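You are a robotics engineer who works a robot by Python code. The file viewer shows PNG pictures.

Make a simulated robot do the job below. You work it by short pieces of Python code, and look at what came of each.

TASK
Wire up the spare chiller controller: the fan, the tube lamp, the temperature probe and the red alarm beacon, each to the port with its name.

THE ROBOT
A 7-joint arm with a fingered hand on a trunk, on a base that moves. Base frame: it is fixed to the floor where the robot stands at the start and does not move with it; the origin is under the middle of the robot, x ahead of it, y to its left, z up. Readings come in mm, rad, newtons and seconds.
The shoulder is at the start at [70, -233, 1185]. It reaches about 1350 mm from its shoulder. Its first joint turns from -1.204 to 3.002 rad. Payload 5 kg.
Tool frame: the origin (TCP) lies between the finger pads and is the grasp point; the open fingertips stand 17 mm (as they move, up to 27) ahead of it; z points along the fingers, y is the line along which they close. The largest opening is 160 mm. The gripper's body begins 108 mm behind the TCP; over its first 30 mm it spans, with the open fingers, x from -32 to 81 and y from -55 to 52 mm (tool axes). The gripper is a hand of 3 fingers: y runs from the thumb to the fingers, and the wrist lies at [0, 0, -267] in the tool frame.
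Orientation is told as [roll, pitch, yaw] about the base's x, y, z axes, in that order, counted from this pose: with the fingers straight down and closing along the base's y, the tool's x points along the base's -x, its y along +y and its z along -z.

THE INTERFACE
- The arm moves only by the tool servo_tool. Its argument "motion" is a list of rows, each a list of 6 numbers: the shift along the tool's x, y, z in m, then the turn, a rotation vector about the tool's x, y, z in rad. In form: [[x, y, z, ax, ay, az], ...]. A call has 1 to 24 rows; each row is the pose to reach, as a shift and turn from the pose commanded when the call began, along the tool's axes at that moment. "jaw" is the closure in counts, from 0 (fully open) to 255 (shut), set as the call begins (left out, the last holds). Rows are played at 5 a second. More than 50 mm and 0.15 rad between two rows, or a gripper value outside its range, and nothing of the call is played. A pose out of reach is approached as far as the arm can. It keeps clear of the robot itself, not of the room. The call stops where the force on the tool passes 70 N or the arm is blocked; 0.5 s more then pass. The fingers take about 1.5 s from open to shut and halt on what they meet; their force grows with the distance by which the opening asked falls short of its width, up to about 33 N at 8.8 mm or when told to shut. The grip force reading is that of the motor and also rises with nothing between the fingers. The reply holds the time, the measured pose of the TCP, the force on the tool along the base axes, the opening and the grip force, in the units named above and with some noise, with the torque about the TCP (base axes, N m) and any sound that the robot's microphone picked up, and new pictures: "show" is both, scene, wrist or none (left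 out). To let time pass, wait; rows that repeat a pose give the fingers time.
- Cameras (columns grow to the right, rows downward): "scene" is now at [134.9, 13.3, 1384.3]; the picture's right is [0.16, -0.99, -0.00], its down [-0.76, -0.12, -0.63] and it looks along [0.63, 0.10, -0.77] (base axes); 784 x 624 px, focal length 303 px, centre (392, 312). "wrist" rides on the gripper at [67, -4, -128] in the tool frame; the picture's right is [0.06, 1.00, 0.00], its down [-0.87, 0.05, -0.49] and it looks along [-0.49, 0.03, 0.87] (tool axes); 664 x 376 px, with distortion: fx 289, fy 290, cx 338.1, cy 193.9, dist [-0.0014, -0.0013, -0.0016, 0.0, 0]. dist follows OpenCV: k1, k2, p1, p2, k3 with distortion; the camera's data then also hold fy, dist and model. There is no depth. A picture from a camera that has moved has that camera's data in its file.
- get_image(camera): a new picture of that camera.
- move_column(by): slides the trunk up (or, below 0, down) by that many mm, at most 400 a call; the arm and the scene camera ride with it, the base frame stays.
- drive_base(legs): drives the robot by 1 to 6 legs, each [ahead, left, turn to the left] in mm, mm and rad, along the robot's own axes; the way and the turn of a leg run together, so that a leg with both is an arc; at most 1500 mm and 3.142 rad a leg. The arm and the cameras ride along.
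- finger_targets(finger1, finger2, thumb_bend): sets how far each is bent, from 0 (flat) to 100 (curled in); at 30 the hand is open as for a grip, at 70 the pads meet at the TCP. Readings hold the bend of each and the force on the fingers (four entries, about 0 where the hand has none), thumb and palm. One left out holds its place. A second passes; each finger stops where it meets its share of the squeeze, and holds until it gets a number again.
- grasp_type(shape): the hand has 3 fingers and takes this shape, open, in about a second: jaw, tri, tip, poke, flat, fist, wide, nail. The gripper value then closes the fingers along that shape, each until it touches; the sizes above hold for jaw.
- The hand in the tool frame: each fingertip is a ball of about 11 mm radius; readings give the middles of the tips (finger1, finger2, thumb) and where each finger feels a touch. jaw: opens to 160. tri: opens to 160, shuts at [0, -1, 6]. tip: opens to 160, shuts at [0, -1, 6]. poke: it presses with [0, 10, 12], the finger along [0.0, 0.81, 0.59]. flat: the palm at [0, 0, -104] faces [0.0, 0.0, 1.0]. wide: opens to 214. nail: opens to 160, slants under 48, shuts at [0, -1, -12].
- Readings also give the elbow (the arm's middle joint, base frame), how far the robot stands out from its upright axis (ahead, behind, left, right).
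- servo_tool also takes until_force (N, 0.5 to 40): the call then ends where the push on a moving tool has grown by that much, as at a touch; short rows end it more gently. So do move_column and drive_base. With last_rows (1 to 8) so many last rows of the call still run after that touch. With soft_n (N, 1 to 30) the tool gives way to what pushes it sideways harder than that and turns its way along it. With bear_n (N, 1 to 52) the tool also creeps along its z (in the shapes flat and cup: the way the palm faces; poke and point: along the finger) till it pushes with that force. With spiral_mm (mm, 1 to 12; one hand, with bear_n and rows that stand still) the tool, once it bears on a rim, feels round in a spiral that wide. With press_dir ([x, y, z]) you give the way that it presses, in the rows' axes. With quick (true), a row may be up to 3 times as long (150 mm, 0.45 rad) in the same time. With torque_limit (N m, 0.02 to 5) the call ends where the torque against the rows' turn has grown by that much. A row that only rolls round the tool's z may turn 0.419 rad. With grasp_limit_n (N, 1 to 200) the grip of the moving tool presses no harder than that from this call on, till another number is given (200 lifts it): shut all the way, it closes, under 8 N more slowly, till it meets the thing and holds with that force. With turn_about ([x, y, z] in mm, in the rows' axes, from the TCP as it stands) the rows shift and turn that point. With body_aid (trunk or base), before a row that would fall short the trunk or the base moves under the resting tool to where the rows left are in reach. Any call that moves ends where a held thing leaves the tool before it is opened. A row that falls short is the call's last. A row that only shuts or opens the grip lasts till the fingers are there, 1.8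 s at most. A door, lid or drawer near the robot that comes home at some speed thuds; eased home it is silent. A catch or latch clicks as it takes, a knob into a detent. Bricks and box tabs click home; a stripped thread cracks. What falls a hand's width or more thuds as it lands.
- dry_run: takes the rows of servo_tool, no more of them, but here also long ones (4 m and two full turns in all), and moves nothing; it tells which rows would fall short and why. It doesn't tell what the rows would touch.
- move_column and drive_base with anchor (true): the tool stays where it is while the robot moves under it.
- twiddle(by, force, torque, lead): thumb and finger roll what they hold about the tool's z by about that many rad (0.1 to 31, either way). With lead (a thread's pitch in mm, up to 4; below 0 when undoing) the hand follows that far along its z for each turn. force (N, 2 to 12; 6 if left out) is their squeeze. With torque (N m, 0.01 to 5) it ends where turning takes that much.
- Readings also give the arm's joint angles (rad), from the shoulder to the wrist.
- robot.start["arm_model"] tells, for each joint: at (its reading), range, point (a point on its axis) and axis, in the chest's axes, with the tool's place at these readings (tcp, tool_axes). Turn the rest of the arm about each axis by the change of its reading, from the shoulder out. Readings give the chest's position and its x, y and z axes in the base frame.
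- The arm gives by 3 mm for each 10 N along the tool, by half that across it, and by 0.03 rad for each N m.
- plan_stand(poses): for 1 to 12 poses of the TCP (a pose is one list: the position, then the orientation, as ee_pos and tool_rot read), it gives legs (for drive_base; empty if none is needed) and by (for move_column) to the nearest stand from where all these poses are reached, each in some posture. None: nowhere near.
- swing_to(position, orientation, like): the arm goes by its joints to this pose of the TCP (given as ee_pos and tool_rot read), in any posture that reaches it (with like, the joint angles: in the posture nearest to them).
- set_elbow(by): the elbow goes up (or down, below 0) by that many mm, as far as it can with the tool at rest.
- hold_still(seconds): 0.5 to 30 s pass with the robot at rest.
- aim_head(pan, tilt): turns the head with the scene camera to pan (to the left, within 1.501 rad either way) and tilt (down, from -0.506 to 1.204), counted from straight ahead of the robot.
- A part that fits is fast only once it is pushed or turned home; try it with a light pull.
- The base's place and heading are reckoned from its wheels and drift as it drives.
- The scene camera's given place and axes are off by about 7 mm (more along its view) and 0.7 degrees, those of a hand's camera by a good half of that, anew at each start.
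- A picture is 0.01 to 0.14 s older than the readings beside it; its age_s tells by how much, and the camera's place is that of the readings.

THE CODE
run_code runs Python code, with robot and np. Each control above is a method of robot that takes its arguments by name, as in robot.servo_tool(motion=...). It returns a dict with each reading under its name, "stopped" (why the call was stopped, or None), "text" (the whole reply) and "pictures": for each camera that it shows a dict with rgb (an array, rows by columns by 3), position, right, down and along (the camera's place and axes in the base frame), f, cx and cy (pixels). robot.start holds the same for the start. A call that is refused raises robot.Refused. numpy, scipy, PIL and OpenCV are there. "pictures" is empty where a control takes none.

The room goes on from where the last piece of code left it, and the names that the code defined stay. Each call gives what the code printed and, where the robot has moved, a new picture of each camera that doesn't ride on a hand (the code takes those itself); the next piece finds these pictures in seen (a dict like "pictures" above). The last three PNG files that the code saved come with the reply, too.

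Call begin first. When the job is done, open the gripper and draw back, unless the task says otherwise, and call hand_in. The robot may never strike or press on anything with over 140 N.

Request:
begin()

```text
The code runs in /workdir/runs/start0.
time_s: 0.0
ee_pos: [297.6, 376.2, 1190.0]
tool_rot: [0.001, 0.002, -0.001]
wrist_force: [-0.7, 0.0, -0.2]
torque: [0.03, -0.03, 0.03]
grip_width: 160.0
gripper_force: 0.0
shape: jaw
bend: [30.0, 30.0, 30.0]
finger forces: [0.1, 0.0, 0.0, 0.0, 0.1, 0.0]
fingertips: [[15.6, 90.1, 7.1], [-15.1, 90.2, 7.4], [0.2, -91.8, 4.8]]
joint angles: [2.302, -0.305, -1.262, 1.763, -1.461, 0.682, 2.217]
elbow: [450.8, -27.3, 1544.7]
trunk travel left (down, up): [-575.0, 365.0]
robot x, y, heading: [-0.1, 3.1, 0.001]
stands out: [560.0, 280.0, 480.0, 320.0]
chest position: [3.9, 1.4, 1184.8]
chest axes: [[1.0, 0.0, -0.003], [0.0, 1.0, -0.0002], [0.003, 0.0002, 1.0]]
head pan, tilt: [0.159, 0.881]
at 0 s; pictures: scene
```

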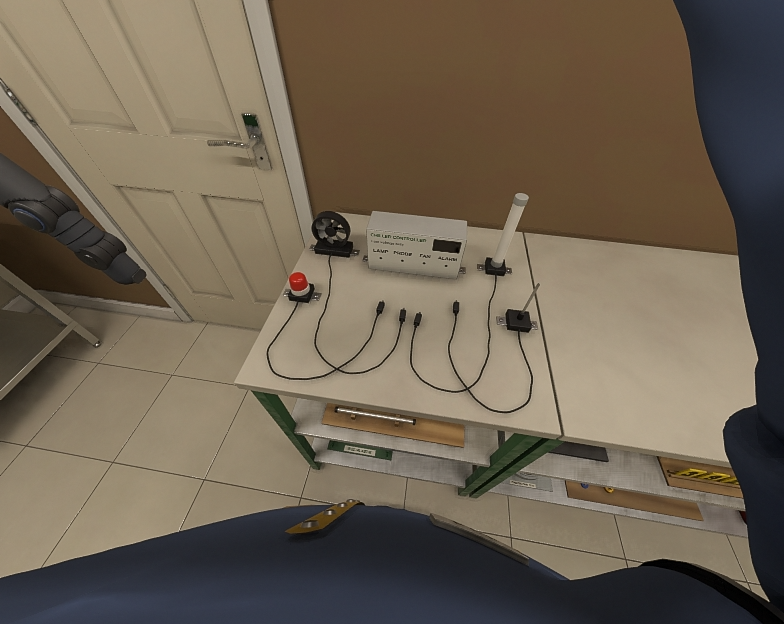

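```python
import numpy as np, cv2
from PIL import Image
print({k:v for k,v in robot.start.items() if k not in('pictures','text')})
p=robot.start['pictures']
for k in p: print(k,{a:b for a,b in p[k].items() if a!='rgb'})
im=p['scene']['rgb']
Image.fromarray(im[180:430,230:570]).resize((1360,1000),Image.LANCZOS).save('a.png')
r=robot.get_image(camera='wrist')
print(r['text'])
Image.fromarray(r['pictures']['wrist']['rgb']).save('w.png')
```

```text
{'stopped': None, 'time_s': 0.0, 'ee_pos': [297.6, 376.2, 1190.0], 'tool_rot': [0.001, 0.002, -0.001], 'wrist_force': [-0.7, 0.0, -0.2], 'torque': [0.03, -0.03, 0.03], 'grip_width': 160.0, 'gripper_force': 0.0, 'shape': 'jaw', 'bend': [30.0, 30.0, 30.0], 'finger forces': [0.1, 0.0, 0.0, 0.0, 0.1, 0.0], 'fingertips': [[15.6, 90.1, 7.1], [-15.1, 90.2, 7.4], [0.2, -91.8, 4.8]], 'joint angles': [2.302, -0.305, -1.262, 1.763, -1.461, 0.682, 2.217], 'elbow': [450.8, -27.3, 1544.7], 'trunk travel left (down, up)': [-575.0, 365.0], 'robot x, y, heading': [-0.1, 3.1, 0.001], 'stands out': [560.0, 280.0, 480.0, 320.0], 'chest position': [3.9, 1.4, 1184.8], 'chest axes': [[1.0, 0.0, -0.003], [0.0, 1.0, -0.0002], [0.003, 0.0002, 1.0]], 'head pan, tilt': [0.159, 0.881], 'arm_model': {'at': [2.30191, -0.30491, -1.26205, 1.76208, -1.46032, 0.68242, 2.21727], 'range': [[-1.15192, 2.96706], [-0.40143, 2.56563], [-2.56563, 2.56563], [0.03491, 2.51327], [-1.46608, 1.46608], [-2.00713, 2.00713], [-3.00197, 3.00197]], 'point': [[66.4, -145.6, 0.7], [66.4, -233.5, 0.7], [185.8, -182.9, 108.3], [448.5, -30.7, 360.9], [241.4, 341.1, 347.5], [289.2, 377.0, 274.6], [289.5, 377.0, 219.6]], 'axis': [[0.0, -1.0, -0.0002], [0.6699, 0.0002, -0.7425], [0.7082, 0.3001, 0.6391], [-0.5705, -0.29, 0.7684], [0.6162, 0.4674, 0.6339], [-0.6025, 0.7981, -0.0027], [0.005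, 0.0004, -1.0]], 'slides': [False, False, False, False, False, False, False], 'tcp': [290.5, 377.0, 7.9], 'tool_axes': [[-1.0, -0.0001, -0.005], [-0.0001, 1.0, 0.0004], [0.005, 0.0004, -1.0]]}}
scene {'position': array([ 134.9,   13.3, 1384.3]), 'right': array([ 1.578e-01, -9.875e-01, -2.000e-04]), 'down': array([-0.7636, -0.1219, -0.634 ]), 'along': array([ 0.6261,  0.1003, -0.7733]), 'f': 302.6, 'cx': 392.0, 'cy': 312.0, 'age_s': 0.029}
wrist {'position': array([ 231.9,  373.5, 1318. ]), 'right': array([-6.190e-02,  9.981e-01,  1.000e-04]), 'down': array([0.8696, 0.0539, 0.4908]), 'along': array([ 0.4898,  0.0306, -0.8712]), 'f': 289.0, 'cx': 338.1, 'cy': 193.9, 'fy': 290.0, 'dist': array([-0.0014, -0.0013, -0.0016,  0.    ,  0.    ]), 'model': 'radial', 'age_s': 0.015}
taken
at 0 s; pictures: a.png, w.png
```

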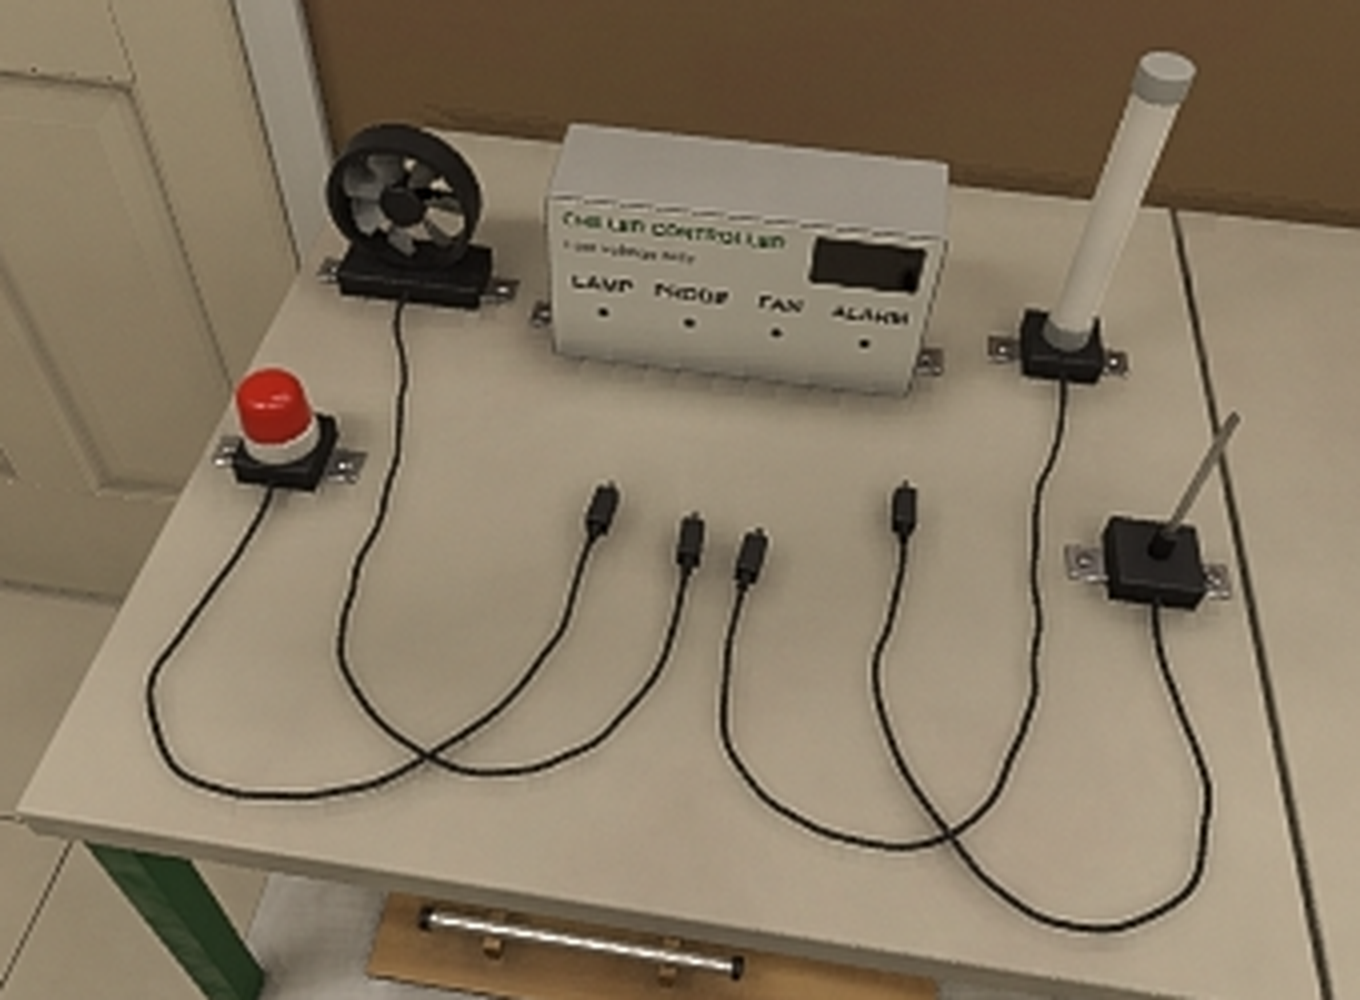

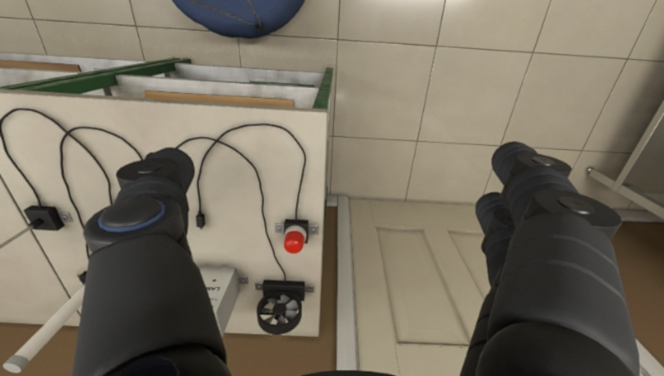

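```python
from scipy.spatial.transform import Rotation as Rot
def ray(c,u,v):
    x=(u-c['cx'])/c['f']; y=(v-c['cy'])/c.get('fy',c['f'])
    if 'dist' in c:
        K=np.array([[c['f'],0,c['cx']],[0,c['fy'],c['cy']],[0,0,1]])
        x,y=cv2.undistortPoints(np.array([[[u,v]]],float),K,np.array(c['dist']))[0,0]
    d=x*np.array(c['right'])+y*np.array(c['down'])+np.array(c['along'])
    return np.array(c['position'],float),d/np.linalg.norm(d)
def proj(c,P):
    q=np.array(P,float)-c['position']
    x,y,z=q@c['right'],q@c['down'],q@c['along']
    if 'dist' in c:
        K=np.array([[c['f'],0,c['cx']],[0,c['fy'],c['cy']],[0,0,1]])
        return cv2.projectPoints(np.array([[x,y,z]]),np.zeros(3),np.zeros(3),K,np.array(c['dist']))[0][0,0]
    return np.array([c['cx']+c['f']*x/z,c['cy']+c['f']*y/z])
def tri(obs):
    A=np.zeros((3,3));b=np.zeros(3);rs=[ray(*o) for o in obs]
    for o,d in rs:
        M=np.eye(3)-np.outer(d,d);A+=M;b+=M@o
    P=np.linalg.solve(A,b)
    return P,[round(float(np.linalg.norm(np.cross(P-o,d))),2) for o,d in rs]
def onz(c,u,v,z):
    o,d=ray(c,u,v);return o+d*(z-o[2])/d[2]
np.set_printoptions(precision=2,suppress=True)
S0=robot.start['pictures']['scene'];W0=r['pictures']['wrist']
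def s(u,v): return (230+(u+.5)/4-.5,180+(v+.5)/4-.5)
print('corner',tri([(S0,*s(18,812)),(W0,328,111)]))
print('beacon top',tri([(S0,*s(272,388)),(W0,294,245)]))
print('plug1',tri([(S0,*s(602,508)),(W0,200,220)]))
print('cross',tri([(S0,*s(430,755)),(W0,217,140)]))
print('lamp top',tri([(S0,*s(1166,68)),(W0,12,367)]))
```

```text
corner (array([350.57, 363.6 , 834.91]), [2.26, 2.26])
beacon top (array([597.31, 310.68, 889.25]), [6.79, 6.79])
plug1 (array([584.67, 114.72, 837.04]), [4.0, 4.0])
cross (array([413.39, 172.21, 833.06]), [2.75, 2.75])
lamp top (array([ 781.71, -167.62, 1030.98]), [3.57, 3.57])
at 0 s; pictures: none, as the robot has not moved
```

```python
for n,uv in dict(p1=(602,508),p2=(690,540),p3=(752,555),p4=(904,508),cl=(556,352),cr=(906,394),fan=(410,300),lamp=(1060,378),probe=(1155,603),beacon=(275,487),corner=(18,812),fr=(1325,970),br=(1175,210)).items():
    print(n,onz(S0,*s(*uv),832))
a=onz(S0,*s(556,352),830);b=onz(S0,*s(906,394),830)
n=np.cross(b-a,[0,0,1]);n/=np.linalg.norm(n);print(n)
for nme,uv in dict(lamp=(603,312),probe=(689,322),fan=(776,333),alarm=(864,343),tl=(548,197),tr=(945,237)).items():
    o,d=ray(S0,*s(*uv)); print(nme,o+d*((a-o)@n)/(d@n))
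```

```text
p1 [594.02 115.65 832.  ]
p2 [577.95  60.25 832.  ]
p3 [572.55  23.2  832.  ]
p4 [622.53 -62.92 832.  ]
cl [724.2  171.17 832.  ]
cr [720.74 -61.65 832.  ]
fan [760.45 282.92 832.  ]
lamp [ 751.8  -161.26  832.  ]
probe [ 574.11 -204.05  832.  ]
beacon [579.17 314.92 832.  ]
corner [354.07 365.28 832.  ]
fr [ 374.86 -259.05  832.  ]
br [ 951.61 -256.68  832.  ]
[-1.    0.01  0.  ]
lamp [725.84 138.27 869.75]
probe [725.    82.19 869.71]
fan [724.17  26.28 868.95]
alarm [723.35 -29.34 869.11]
tl [726.3  169.01 953.59]
tr [722.83 -63.78 954.93]
at 0 s; pictures: none, as the robot has not moved
```

```python
R0=np.diag([-1.,1,-1])
def Rof(rpy): return Rot.from_euler('xyz',rpy).as_matrix()@R0
def rpyof(R): return Rot.from_matrix(R@R0.T).as_euler('xyz')
last=robot.hold_still(seconds=0.5)
def upd(r):
    global last
    last=r; return r
def pose(r=None):
    r=r or last
    return np.array(r['ee_pos'],float),Rof(r['tool_rot'])
def brief(r=None):
    r=r or last
    print('t',r['time_s'],'pos',r['ee_pos'],'rot',r['tool_rot'],'F',r['wrist_force'],'T',r['torque'],'w',r['grip_width'],'gf',r['gripper_force'],'stop',r['stopped'])
def rows_to(P,R,step=40,astep=0.12,frm=None):
    p,Rc=frm or pose()
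    d=Rc.T@(np.array(P,float)-p); rv=Rot.from_matrix(Rc.T@R).as_rotvec()
    n=int(max(1,np.ceil(np.linalg.norm(d)/step),np.ceil(np.linalg.norm(rv)/astep)))
    return [list(d*k/n/1000)+list(rv*k/n) for k in range(1,n+1)]
def go(P,R=None,step=40,astep=0.12,**kw):
    if R is None: R=pose()[1]
    for it in range(6):
        rows=rows_to(P,R,step,astep)
        r=upd(robot.servo_tool(motion=rows[:24],**kw))
        if r['stopped'] or len(rows)<=24: break
    brief(); return r
def wp(name=None,scale=2,cam='wrist'):
    c=robot.get_image(camera=cam)['pictures'][cam]
    if name:
        im=Image.fromarray(c['rgb']); im.resize((im.width*scale,im.height*scale),Image.LANCZOS).save(name+'.png')
    return c
def crop(c,u0,v0,u1,v1,k,name,marks=(),gamma=1):
    im=c['rgb'][v0:v1,u0:u1]
    if gamma!=1: im=(255*(im/255.)**gamma).astype(np.uint8)
    im=cv2.resize(im,None,fx=k,fy=k,interpolation=cv2.INTER_CUBIC).copy()
    for m in marks:
        cv2.drawMarker(im,(int(round((m[0]-u0+.5)*k-.5)),int(round((m[1]-v0+.5)*k-.5))),(0,255,0),cv2.MARKER_CROSS,10,1)
    Image.fromarray(im).save(name+'.png')
print(robot.dry_run(motion=rows_to([480,60,1100],Rof([0,0,0])))['text'])
go([480,60,1100],Rof([0,0,0]))
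print(last['text'])
W1=wp('w1')
```

```text
every row is in reach
fingertips at the last pose, as now bent (base frame): [[464.0, 151.0, 1094.0], [494.0, 151.0, 1094.0], [479.0, -31.0, 1096.0]]
t 3.7 pos [481.9, 58.5, 1099.5] rot [0.001, 0.002, -0.001] F [1.0, 1.3, 0.2] T [-0.01, -0.02, -0.02] w 160.1 gf 0.1 stop None
time_s: 3.7
ee_pos: [481.9, 58.5, 1099.5]
tool_rot: [0.001, 0.002, -0.001]
wrist_force: [1.0, 1.3, 0.2]
torque: [-0.01, -0.02, -0.02]
grip_width: 160.1
gripper_force: 0.1
shape: jaw
bend: [30.0, 30.0, 30.0]
finger forces: [0.0, 0.0, 0.0, 0.0, 0.1, 0.0]
fingertips: [[15.2, 89.9, 6.2], [-14.8, 89.8, 5.4], [0.2, -91.8, 4.8]]
joint angles: [2.299, 0.316, -1.679, 2.222, -1.216, 0.616, 1.981]
elbow: [479.5, -373.4, 1544.7]
joints allow a turn about the tool's z of: [1.047, -5.061]
trunk travel left (down, up): [-575.0, 365.0]
robot x, y, heading: [-0.1, 3.1, 0.001]
stands out: [578.0, 280.0, 280.0, 457.0]
chest position: [4.1, -2.9, 1184.1]
chest axes: [[1.0, -0.0001, -0.0036], [0.0001, 1.0, 0.0022], [0.0036, -0.0022, 1.0]]
head pan, tilt: [0.159, 0.881]
at 4 s; pictures: scene, w1.png
```

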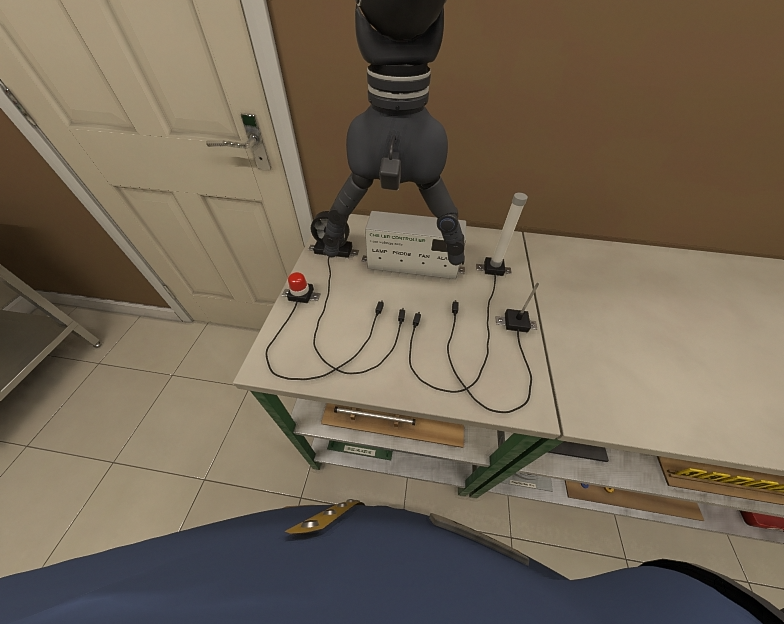

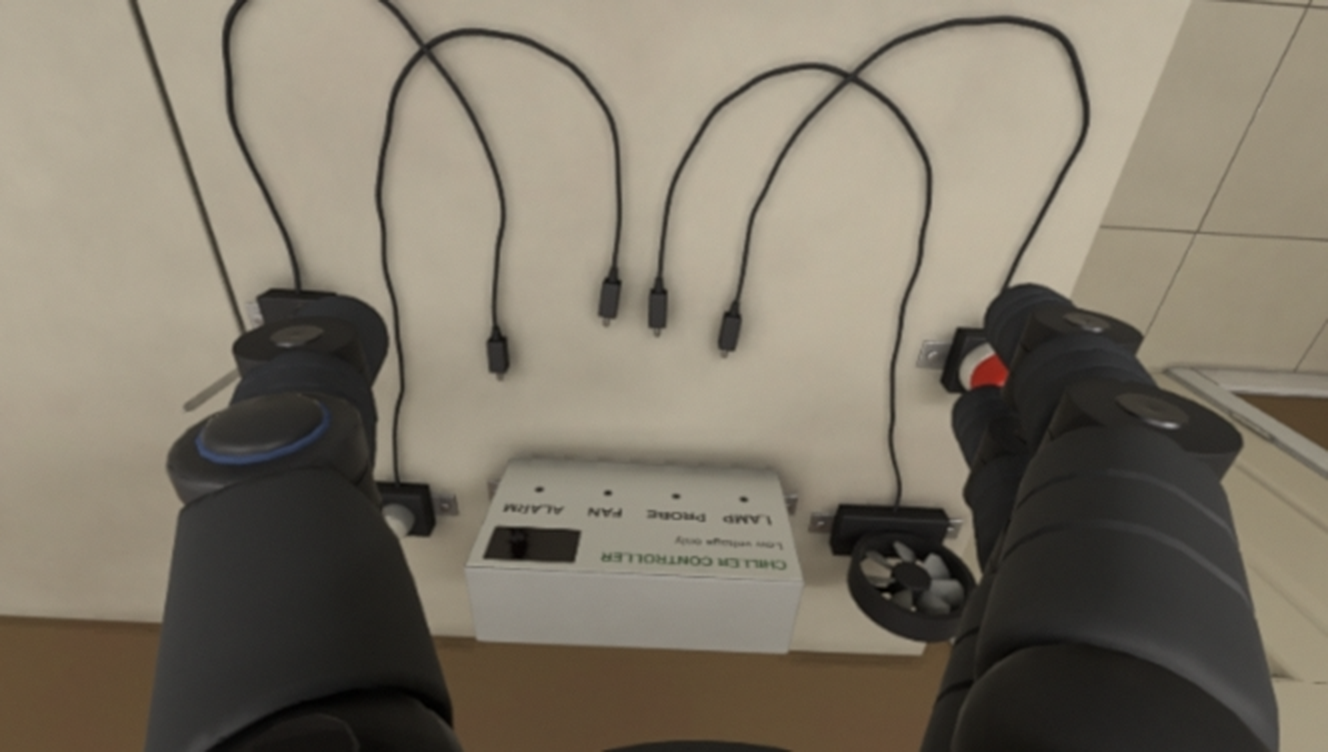

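```python
for sh in ['tip','nail','jaw']:
    upd(robot.grasp_type(shape=sh)); print(sh,last['fingertips'],last['grip_width'])
    for j in [200,235,255]:
        upd(robot.servo_tool(motion=[[0]*6]*2,jaw=j)); print('  ',j,last['fingertips'],last['grip_width'],last['gripper_force'])
        if j==235: wp('sh_'+sh,1)
```

```text
tip [[15.2, 89.9, 6.2], [-14.8, 89.8, 5.4], [0.2, -91.8, 4.8]] 160.1
   200 [[14.6, 27.6, 6.9], [-14.8, 27.3, 6.2], [0.5, -28.9, 4.3]] 33.9 0.1
   235 [[15.3, 15.4, 5.9], [-15.3, 14.4, 6.1], [0.0, -17.0, 5.6]] 10.9 0.1
   255 [[15.4, 3.1, 4.1], [-15.5, 1.5, 4.4], [0.3, -5.8, 1.6]] 0.0 32.4
nail [[14.6, 82.9, 8.7], [-14.9, 83.4, 9.0], [0.6, -87.2, 6.4]] 159.9
   200 [[14.9, 26.5, -11.5], [-14.6, 26.5, -12.3], [-0.1, -30.8, -12.5]] 34.4 0.1
   235 [[14.5, 16.1, -12.4], [-14.6, 15.6, -12.0], [-0.2, -17.1, -13.4]] 10.3 0.0
   255 [[15.0, 3.9, -14.3], [-14.8, 3.9, -14.6], [0.1, -3.9, -16.1]] 0.0 32.7
jaw [[15.7, 86.0, 7.5], [-15.3, 86.1, 7.8], [-0.3, -85.9, 6.8]] 158.1
   200 [[15.8, 27.4, 7.6], [-15.2, 27.9, 6.9], [-0.2, -29.2, 5.6]] 33.3 0.0
   235 [[14.7, 16.2, 5.9], [-14.6, 16.0, 6.5], [-0.4, -18.3, 4.1]] 13.3 0.1
   255 [[14.4, 4.6, 5.2], [-14.5, 5.3, 4.7], [0.3, -2.9, 2.0]] 0.1 32.3
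at 25 s; pictures: scene, sh_tip.png, sh_nail.png, sh_jaw.png
```

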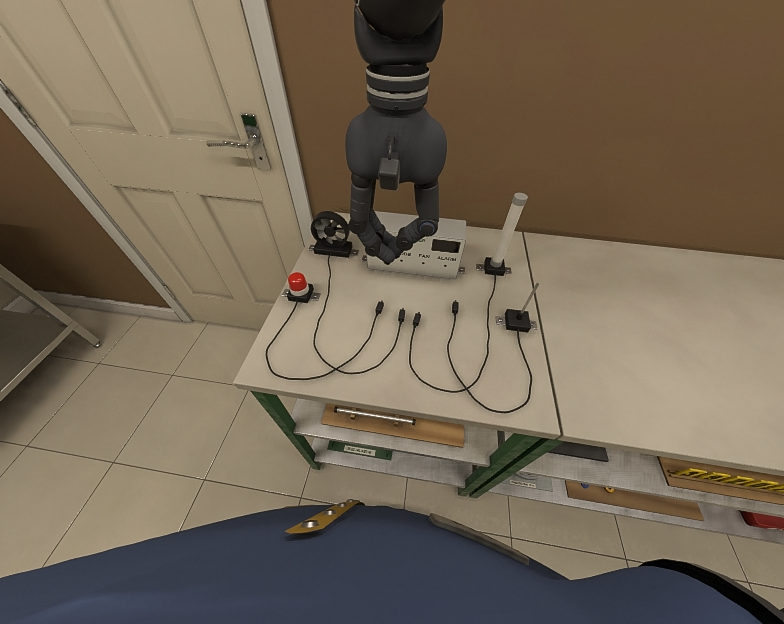

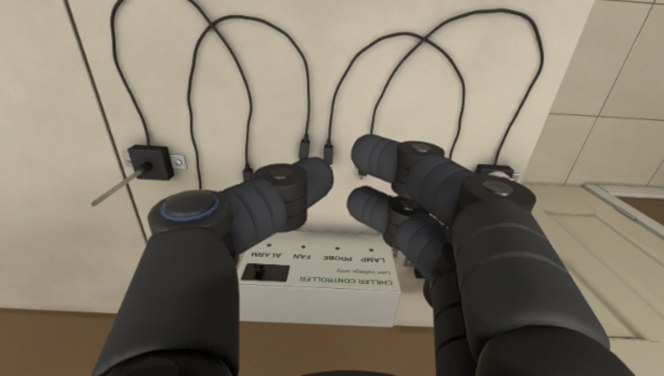

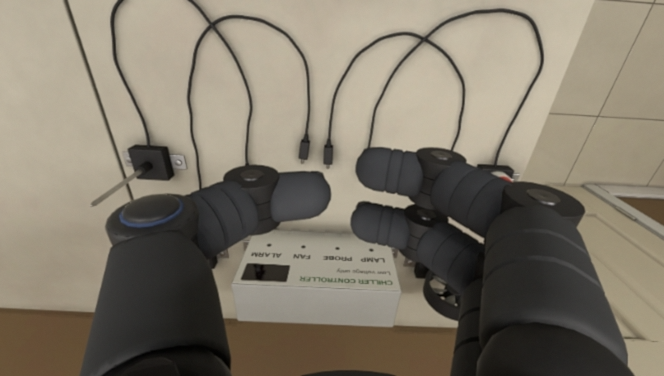

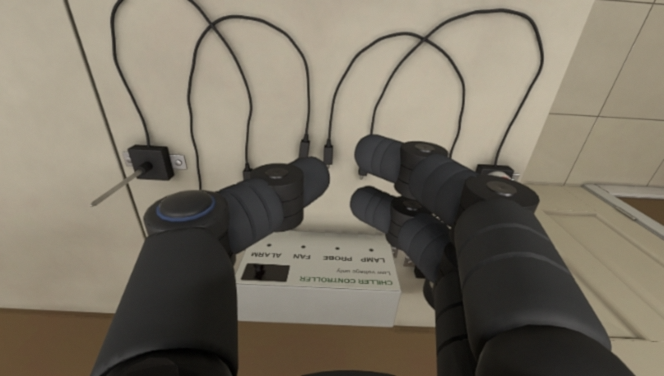

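```python
V={}
Rd=Rof([0,0,0])
upd(robot.servo_tool(motion=[[0]*6]*2,jaw=60))
for nm,P in dict(a=[540,60,950],b=[580,45,890],c=[620,45,890],d=[650,50,900]).items():
    go(P,Rd); upd(robot.hold_still(seconds=0.5))
    V[nm]=wp('v_'+nm)
```

```text
t 27.6 pos [537.9, 61.1, 951.0] rot [0.001, 0.002, -0.001] F [-0.3, 0.0, -0.6] T [-0.01, -0.01, 0.0] w 120.5 gf 0.1 stop None
t 29.0 pos [578.9, 43.2, 890.3] rot [0.001, 0.004, 0.0] F [-0.8, -0.2, 0.3] T [0.01, -0.03, 0.0] w 120.5 gf 0.0 stop None
t 30.3 pos [620.8, 48.6, 889.4] rot [0.001, 0.004, 0.002] F [-0.2, -0.6, 0.0] T [0.03, 0.06, -0.03] w 120.5 gf 0.1 stop None
t 31.4 pos [651.4, 48.8, 900.8] rot [-0.006, -0.008, 0.002] F [0.4, -0.1, -0.3] T [-0.02, 0.02, -0.02] w 120.5 gf 0.1 stop None
at 32 s; pictures: scene, v_b.png, v_c.png, v_d.png
```

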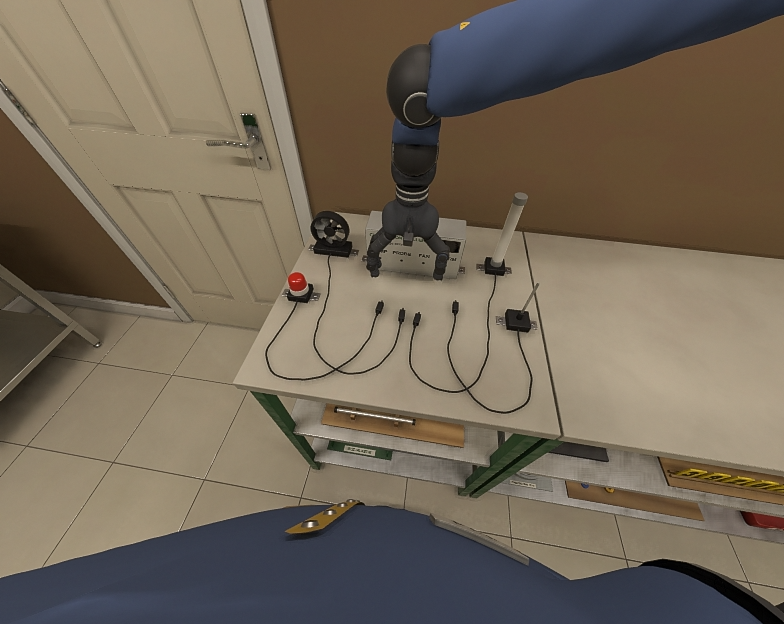

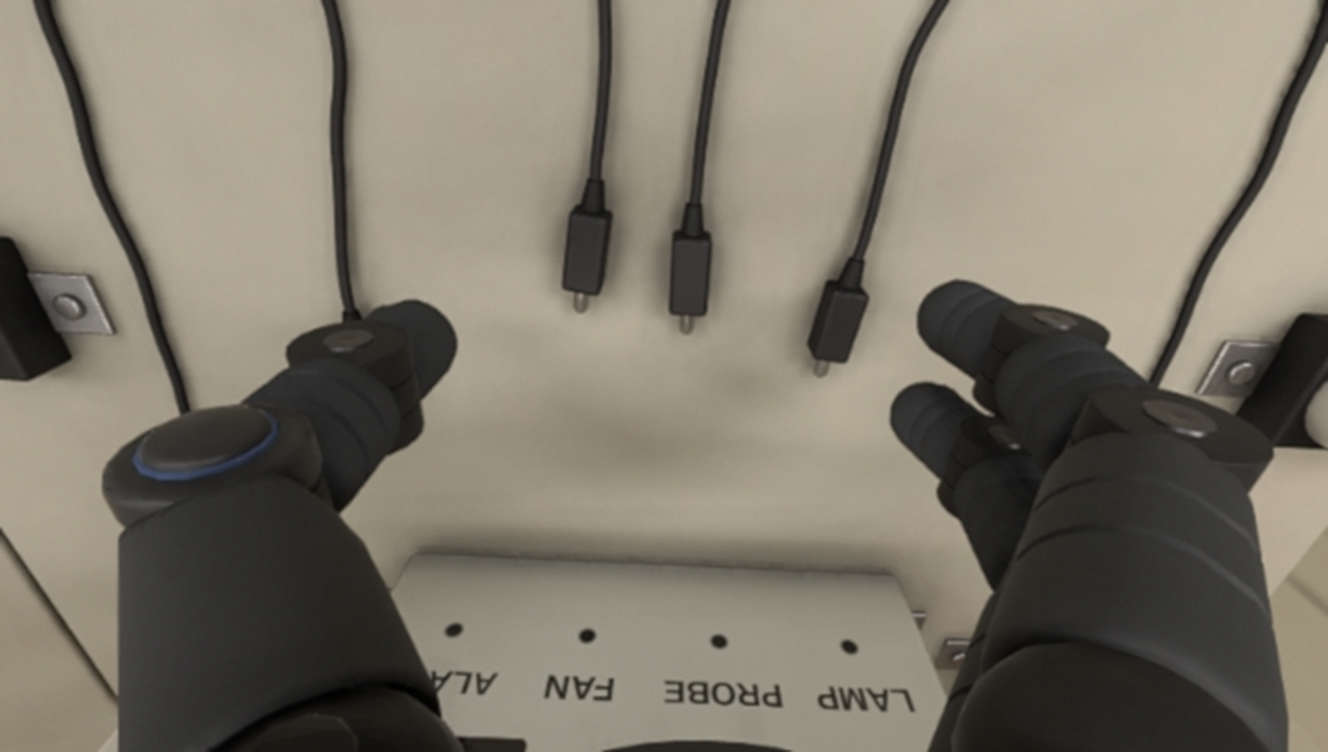

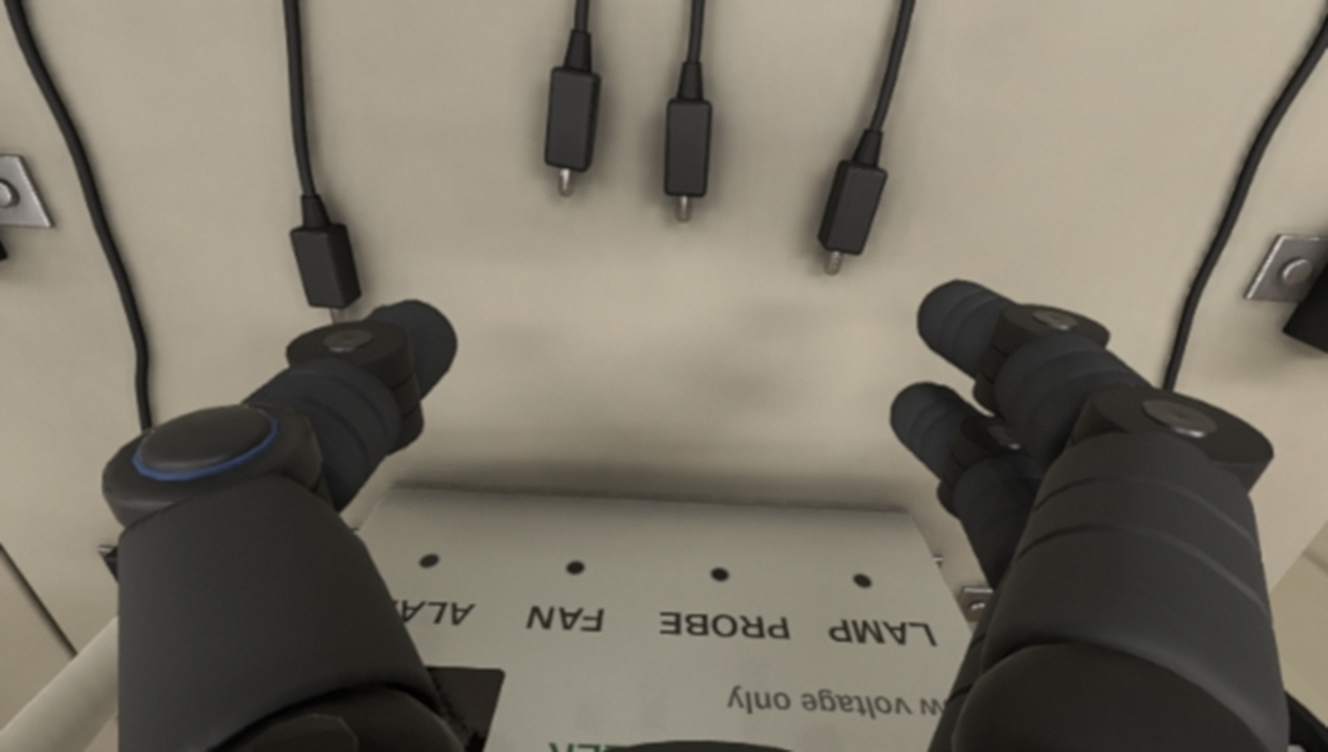

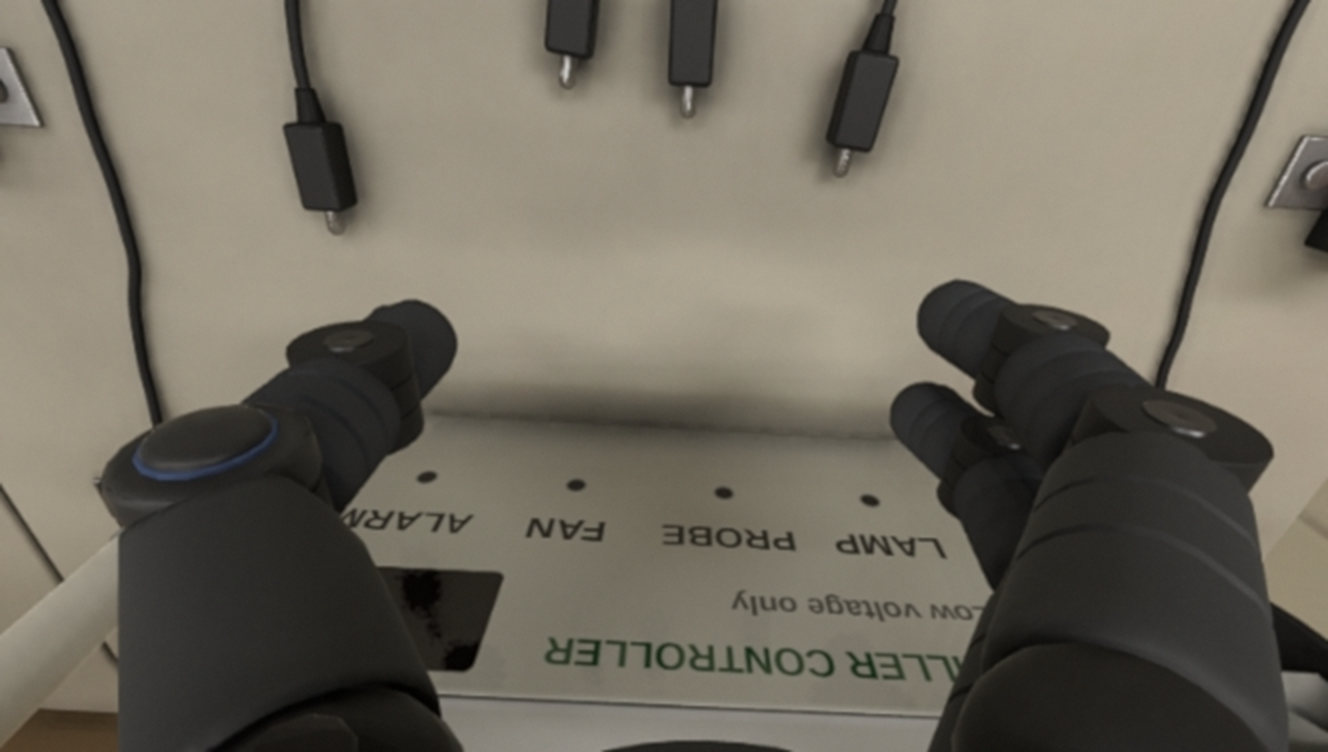

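```python
V['w1']=W1
def blob(c,uv,rad=7):
    g=c['rgb'].astype(float).mean(2)
    u,v=uv
    for it in range(3):
        ui,vi=int(round(u)),int(round(v))
        if ui<rad or vi<rad or ui>=g.shape[1]-rad-1 or vi>=g.shape[0]-rad-1: return None
        w=g[vi-rad:vi+rad+1,ui-rad:ui+rad+1]
        bg=np.percentile(w,75); m=np.clip(bg-w-0.25*(bg-w.min()),0,None)
        yy,xx=np.mgrid[-rad:rad+1,-rad:rad+1]
        m=m*((xx**2+yy**2)<=rad**2)
        u=ui+(m*xx).sum()/m.sum(); v=vi+(m*yy).sum()/m.sum()
    return np.array([u,v])
init={'b':[(849,647),(718,641),(587,635),(454,630)],'c':[(862,581),(720,574),(575,567),(429,561)],'d':[(869,500),(723,492),(576,485),(427,477)],'w1':[(743,499),(676,496),(607,493),(539,489)]}
PN=['LAMP','PROBE','FAN','ALARM']
OBS={k:[blob(V[k],(u/2,v/2),4 if k=='w1' else 7) for u,v in init[k]] for k in init}
PORT={}
for i,n in enumerate(PN):
    P,e=tri([(V[k],*OBS[k][i]) for k in OBS]);PORT[n]=P;print(n,P,e)
crop(V['c'],260,0,460,150,7,'c1',gamma=0.6)
crop(V['d'],120,0,380,130,5,'c2',gamma=0.6)
crop(V['b'],260,70,460,220,7,'c3',gamma=0.6)
```

```text
LAMP [730.15 128.86 853.38] [0.64, 0.48, 0.16, 0.7]
PROBE [730.87  71.71 852.68] [0.81, 0.49, 0.37, 1.09]
FAN [728.75  14.71 854.73] [1.06, 0.35, 0.69, 1.45]
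ALARM [726.46 -40.89 856.94] [1.4, 0.42, 0.91, 1.29]
at 32 s; pictures: c1.png, c2.png, c3.png
```

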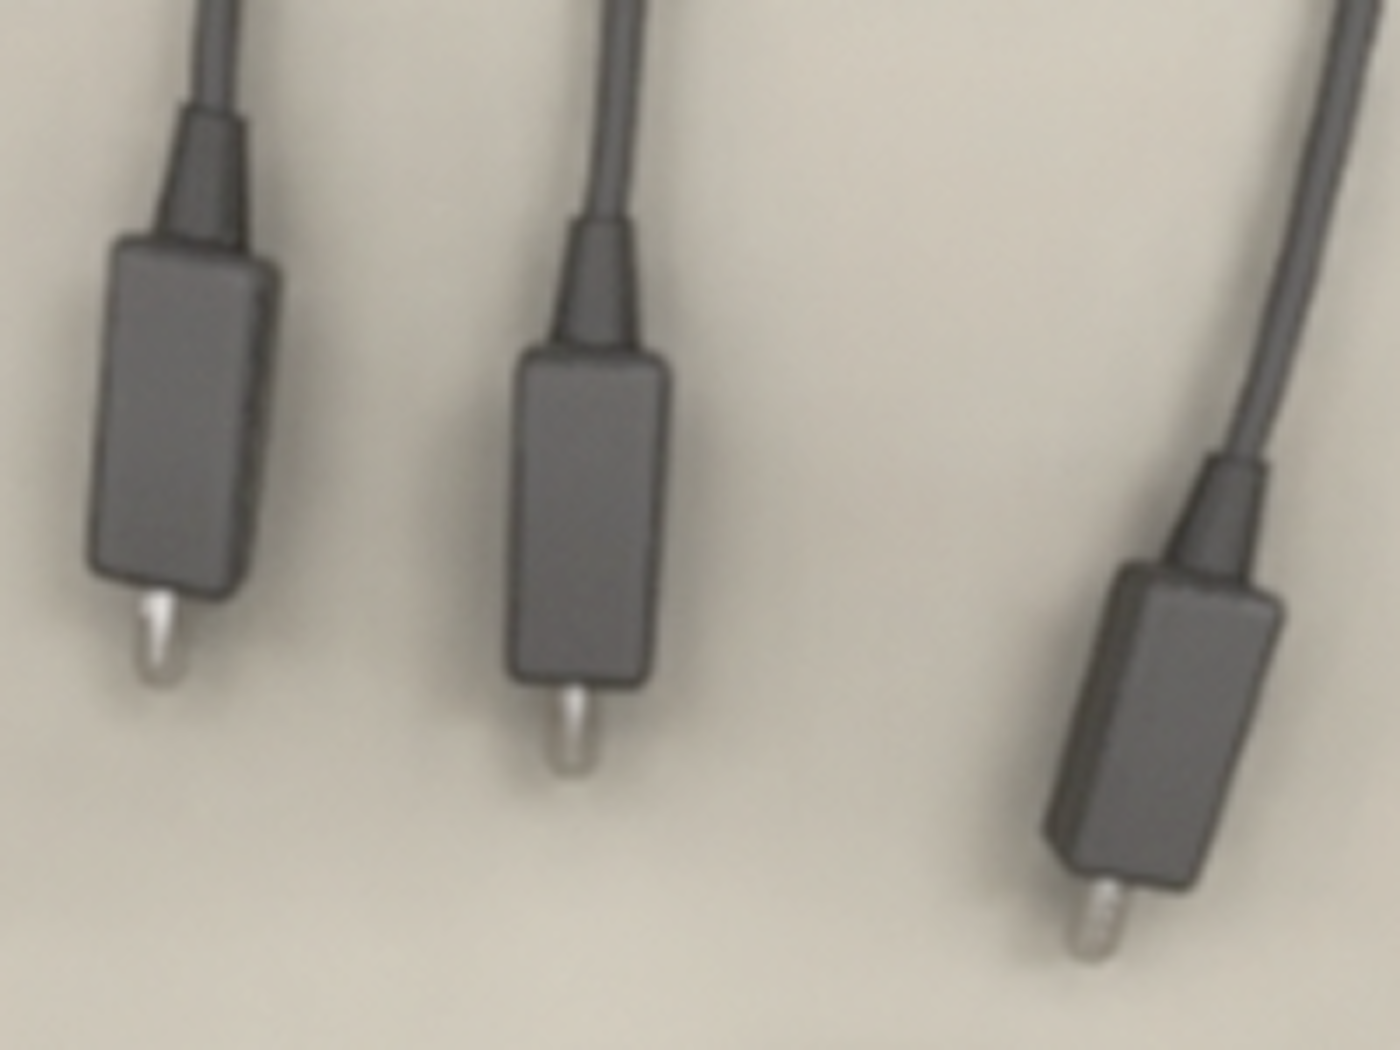

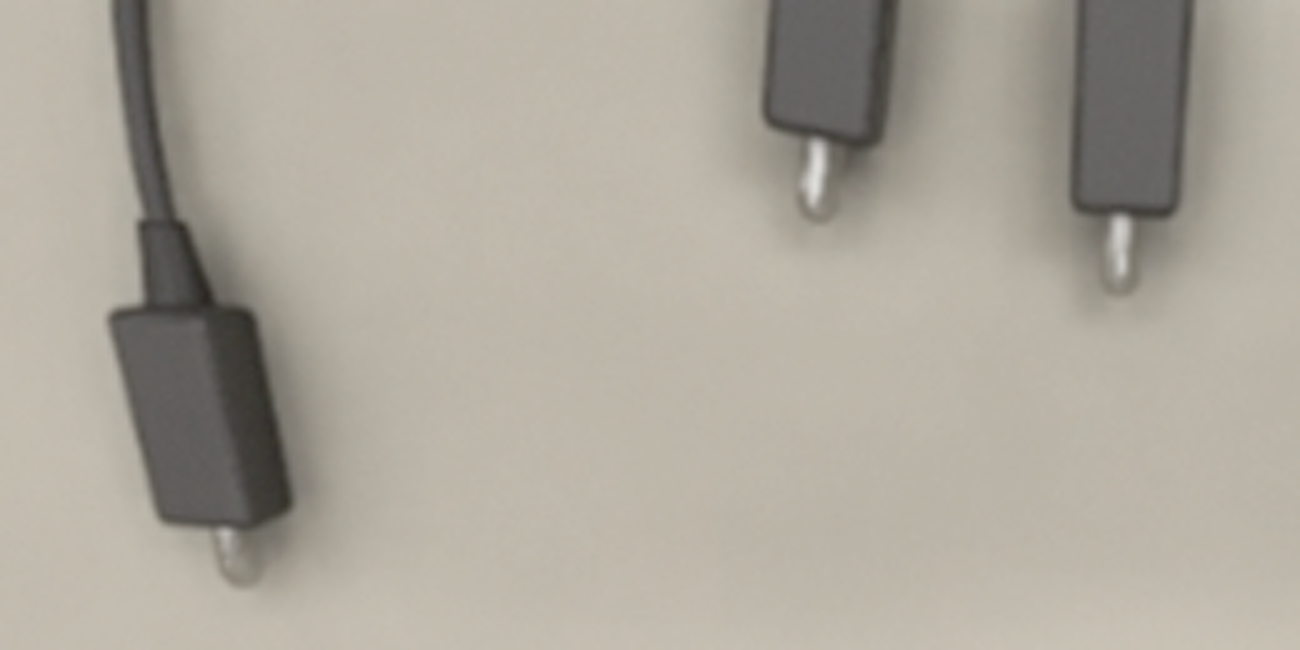

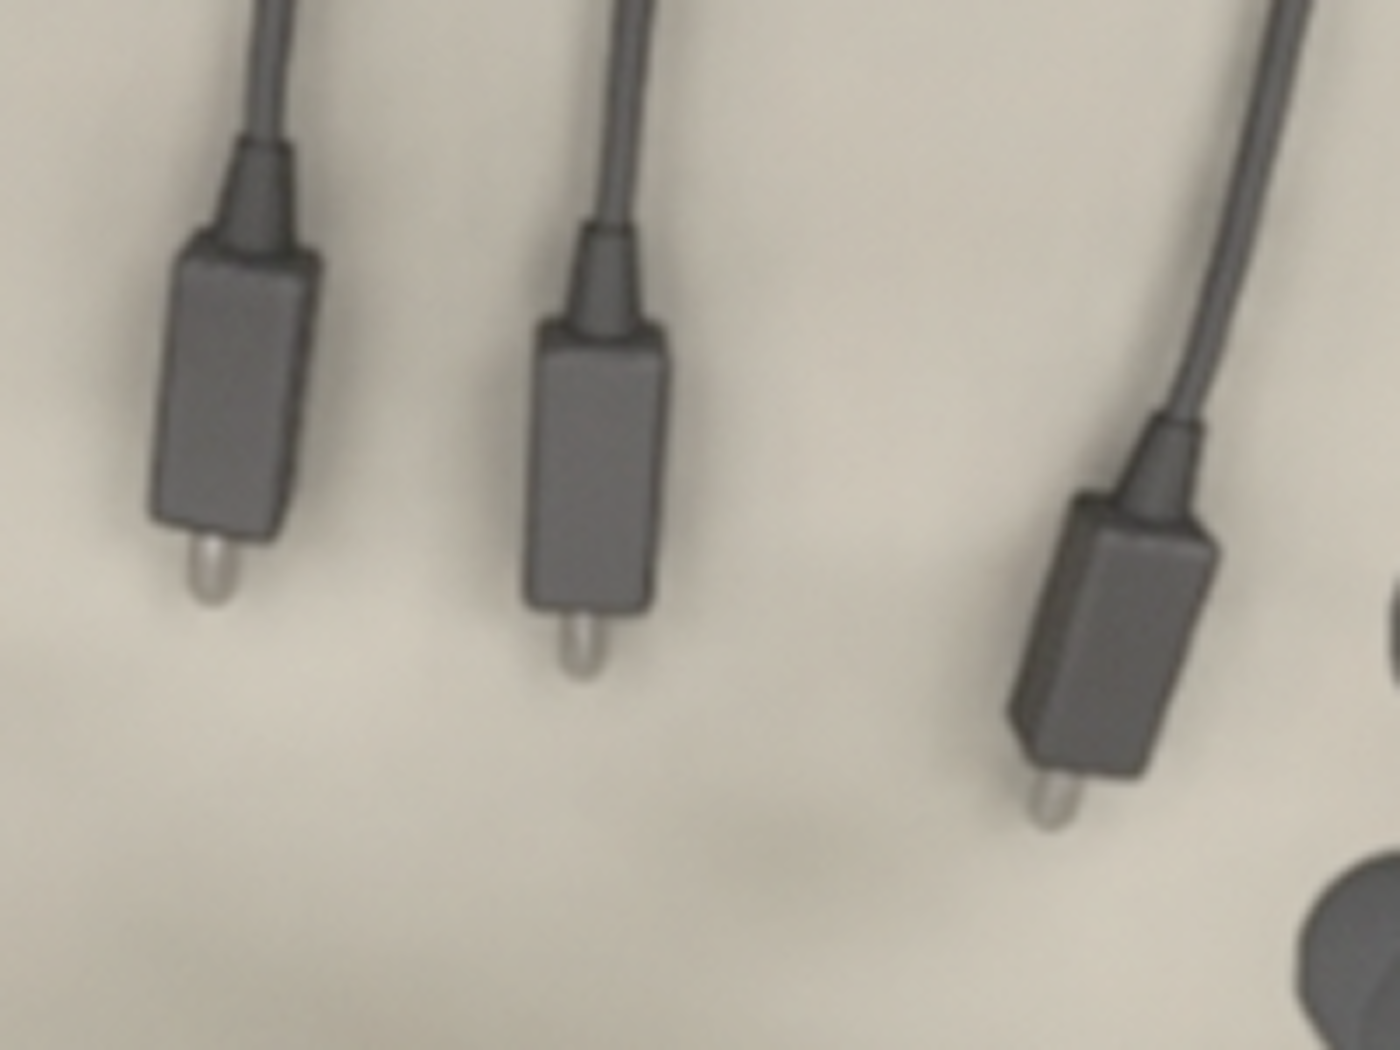

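```python
def snap(name=None,scale=2):
    r=upd(robot.hold_still(seconds=0.5))
    c=wp(name,scale); c['p'],c['R']=pose(r); c['tips']=np.array(r['fingertips'])
    return c
for i in range(4):
    c=snap(); print(last['ee_pos'],last['tool_rot'],c['position'],c['R'].T@(c['position']-c['p']),(c['R'].T@c['along'])*100,(c['R'].T@c['right'])*100)
CAL=[]
poses=[([620,45,920],[0,0,0]),([620,45,920],[0,0,0.5]),([620,45,920],[0,0,-0.5]),([620,45,920],[0,-0.4,0]),([640,45,900],[0,-0.6,0]),([620,45,920],[0.3,-0.2,0]),([620,45,920],[-0.3,-0.2,0]),([600,100,920],[0,-0.2,-0.25]),([600,-10,920],[0,-0.2,0.25]),([560,45,1000],[0,-0.2,0])]
for P,a in poses:
    print(robot.dry_run(motion=rows_to(P,Rof(a)))['text'].split('\n')[0])
    go(P,Rof(a)); CAL.append(snap()); print(last['joint angles'])
m=np.vstack([np.hstack([CAL[2*i]['rgb'],CAL[2*i+1]['rgb']]) for i in range(5)])
Image.fromarray(m).save('m.png')
```

```text
[651.0, 48.6, 900.8] [-0.006, -0.008, 0.002] [ 584.5   44.5 1028.9] [  65.48   -4.74 -128.6 ] [-48.94   3.18  87.16] [ 6.17 99.81 -0.18]
[651.0, 48.6, 900.8] [-0.006, -0.008, 0.002] [ 584.5   44.5 1028.9] [  65.48   -4.74 -128.6 ] [-48.94   3.18  87.15] [ 6.17 99.81 -0.18]
[651.0, 48.5, 900.8] [-0.006, -0.008, 0.002] [ 584.4   44.5 1028.9] [  65.58   -4.64 -128.6 ] [-48.94   3.18  87.15] [ 6.17 99.81 -0.18]
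[651.0, 48.5, 900.8] [-0.006, -0.008, 0.002] [ 584.4   44.5 1028.9] [  65.58   -4.64 -128.6 ] [-48.94   3.18  87.16] [ 6.17 99.81 -0.18]
every row is in reach
t 35.2 pos [619.1, 46.9, 920.7] rot [0.003, 0.005, 0.002] F [0.5, -0.7, 0.4] T [-0.01, -0.02, 0.01] w 120.5 gf 0.0 stop None
[2.065, 0.278, -1.95, 2.039, -1.148, 0.319, 1.737]
every row is in reach
t 37.4 pos [619.7, 42.4, 920.0] rot [-0.004, -0.005, 0.498] F [-0.3, 0.7, -0.3] T [-0.02, -0.04, -0.01] w 120.5 gf 0.0 stop None
[2.091, 0.269, -1.986, 2.046, -1.112, 0.321, 1.251]
every row is in reach
t 40.2 pos [619.0, 45.1, 919.4] rot [-0.004, 0.004, -0.499] F [-0.1, 0.9, 0.5] T [-0.01, 0.02, 0.0] w 120.5 gf 0.1 stop None
[2.035, 0.29, -1.918, 2.037, -1.189, 0.304, 2.225]
every row is in reach
t 43.0 pos [621.1, 42.8, 919.2] rot [0.003, -0.403, -0.002] F [-1.1, 0.2, -0.1] T [-0.03, 0.01, -0.02] w 120.5 gf 0.0 stop None
[2.114, 0.211, -1.972, 2.251, -1.197, -0.126, 1.991]
every row is in reach
t 44.4 pos [641.0, 46.5, 899.9] rot [0.004, -0.597, -0.004] F [-0.4, -0.1, -0.2] T [-0.01, -0.02, -0.04] w 120.5 gf 0.1 stop None
[2.103, 0.12, -2.047, 2.29, -1.239, -0.367, 2.126]
every row is in reach
t 46.3 pos [619.8, 43.6, 920.1] rot [0.297, -0.203, 0.003] F [-0.8, 0.3, 0.3] T [-0.01, -0.04, 0.0] w 120.5 gf 0.0 stop None
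[2.011, 0.483, -1.918, 2.238, -0.967, -0.026, 1.717]
every row is in reach
t 48.2 pos [617.4, 46.3, 920.4] rot [-0.3, -0.194, 0.006] F [0.3, -1.0, -0.3] T [0.04, 0.06, -0.04] w 120.5 gf 0.0 stop None
[2.199, 0.002, -2.075, 2.037, -1.234, 0.284, 1.906]
every row is in reach
t 49.7 pos [601.3, 98.9, 920.6] rot [0.002, -0.202, -0.255] F [0.1, 0.4, -0.5] T [-0.03, -0.03, -0.01] w 120.5 gf 0.1 stop None
[2.15, 0.108, -1.979, 2.103, -1.117, 0.169, 2.196]
every row is in reach
t 51.6 pos [597.5, -7.9, 920.4] rot [-0.002, -0.203, 0.253] F [-0.1, 0.4, -0.6] T [0.02, -0.01, -0.01] w 120.5 gf 0.0 stop None
[2.18, 0.354, -2.063, 2.269, -1.03, 0.073, 1.599]
every row is in reach
t 53.1 pos [562.1, 43.8, 1002.5] rot [0.0, -0.2, -0.004] F [-0.4, 0.7, -0.2] T [0.03, 0.01, -0.04] w 120.5 gf 0.1 stop None
[2.295, 0.255, -1.932, 2.253, -1.087, 0.258, 1.972]
at 54 s; pictures: scene, m.png
```

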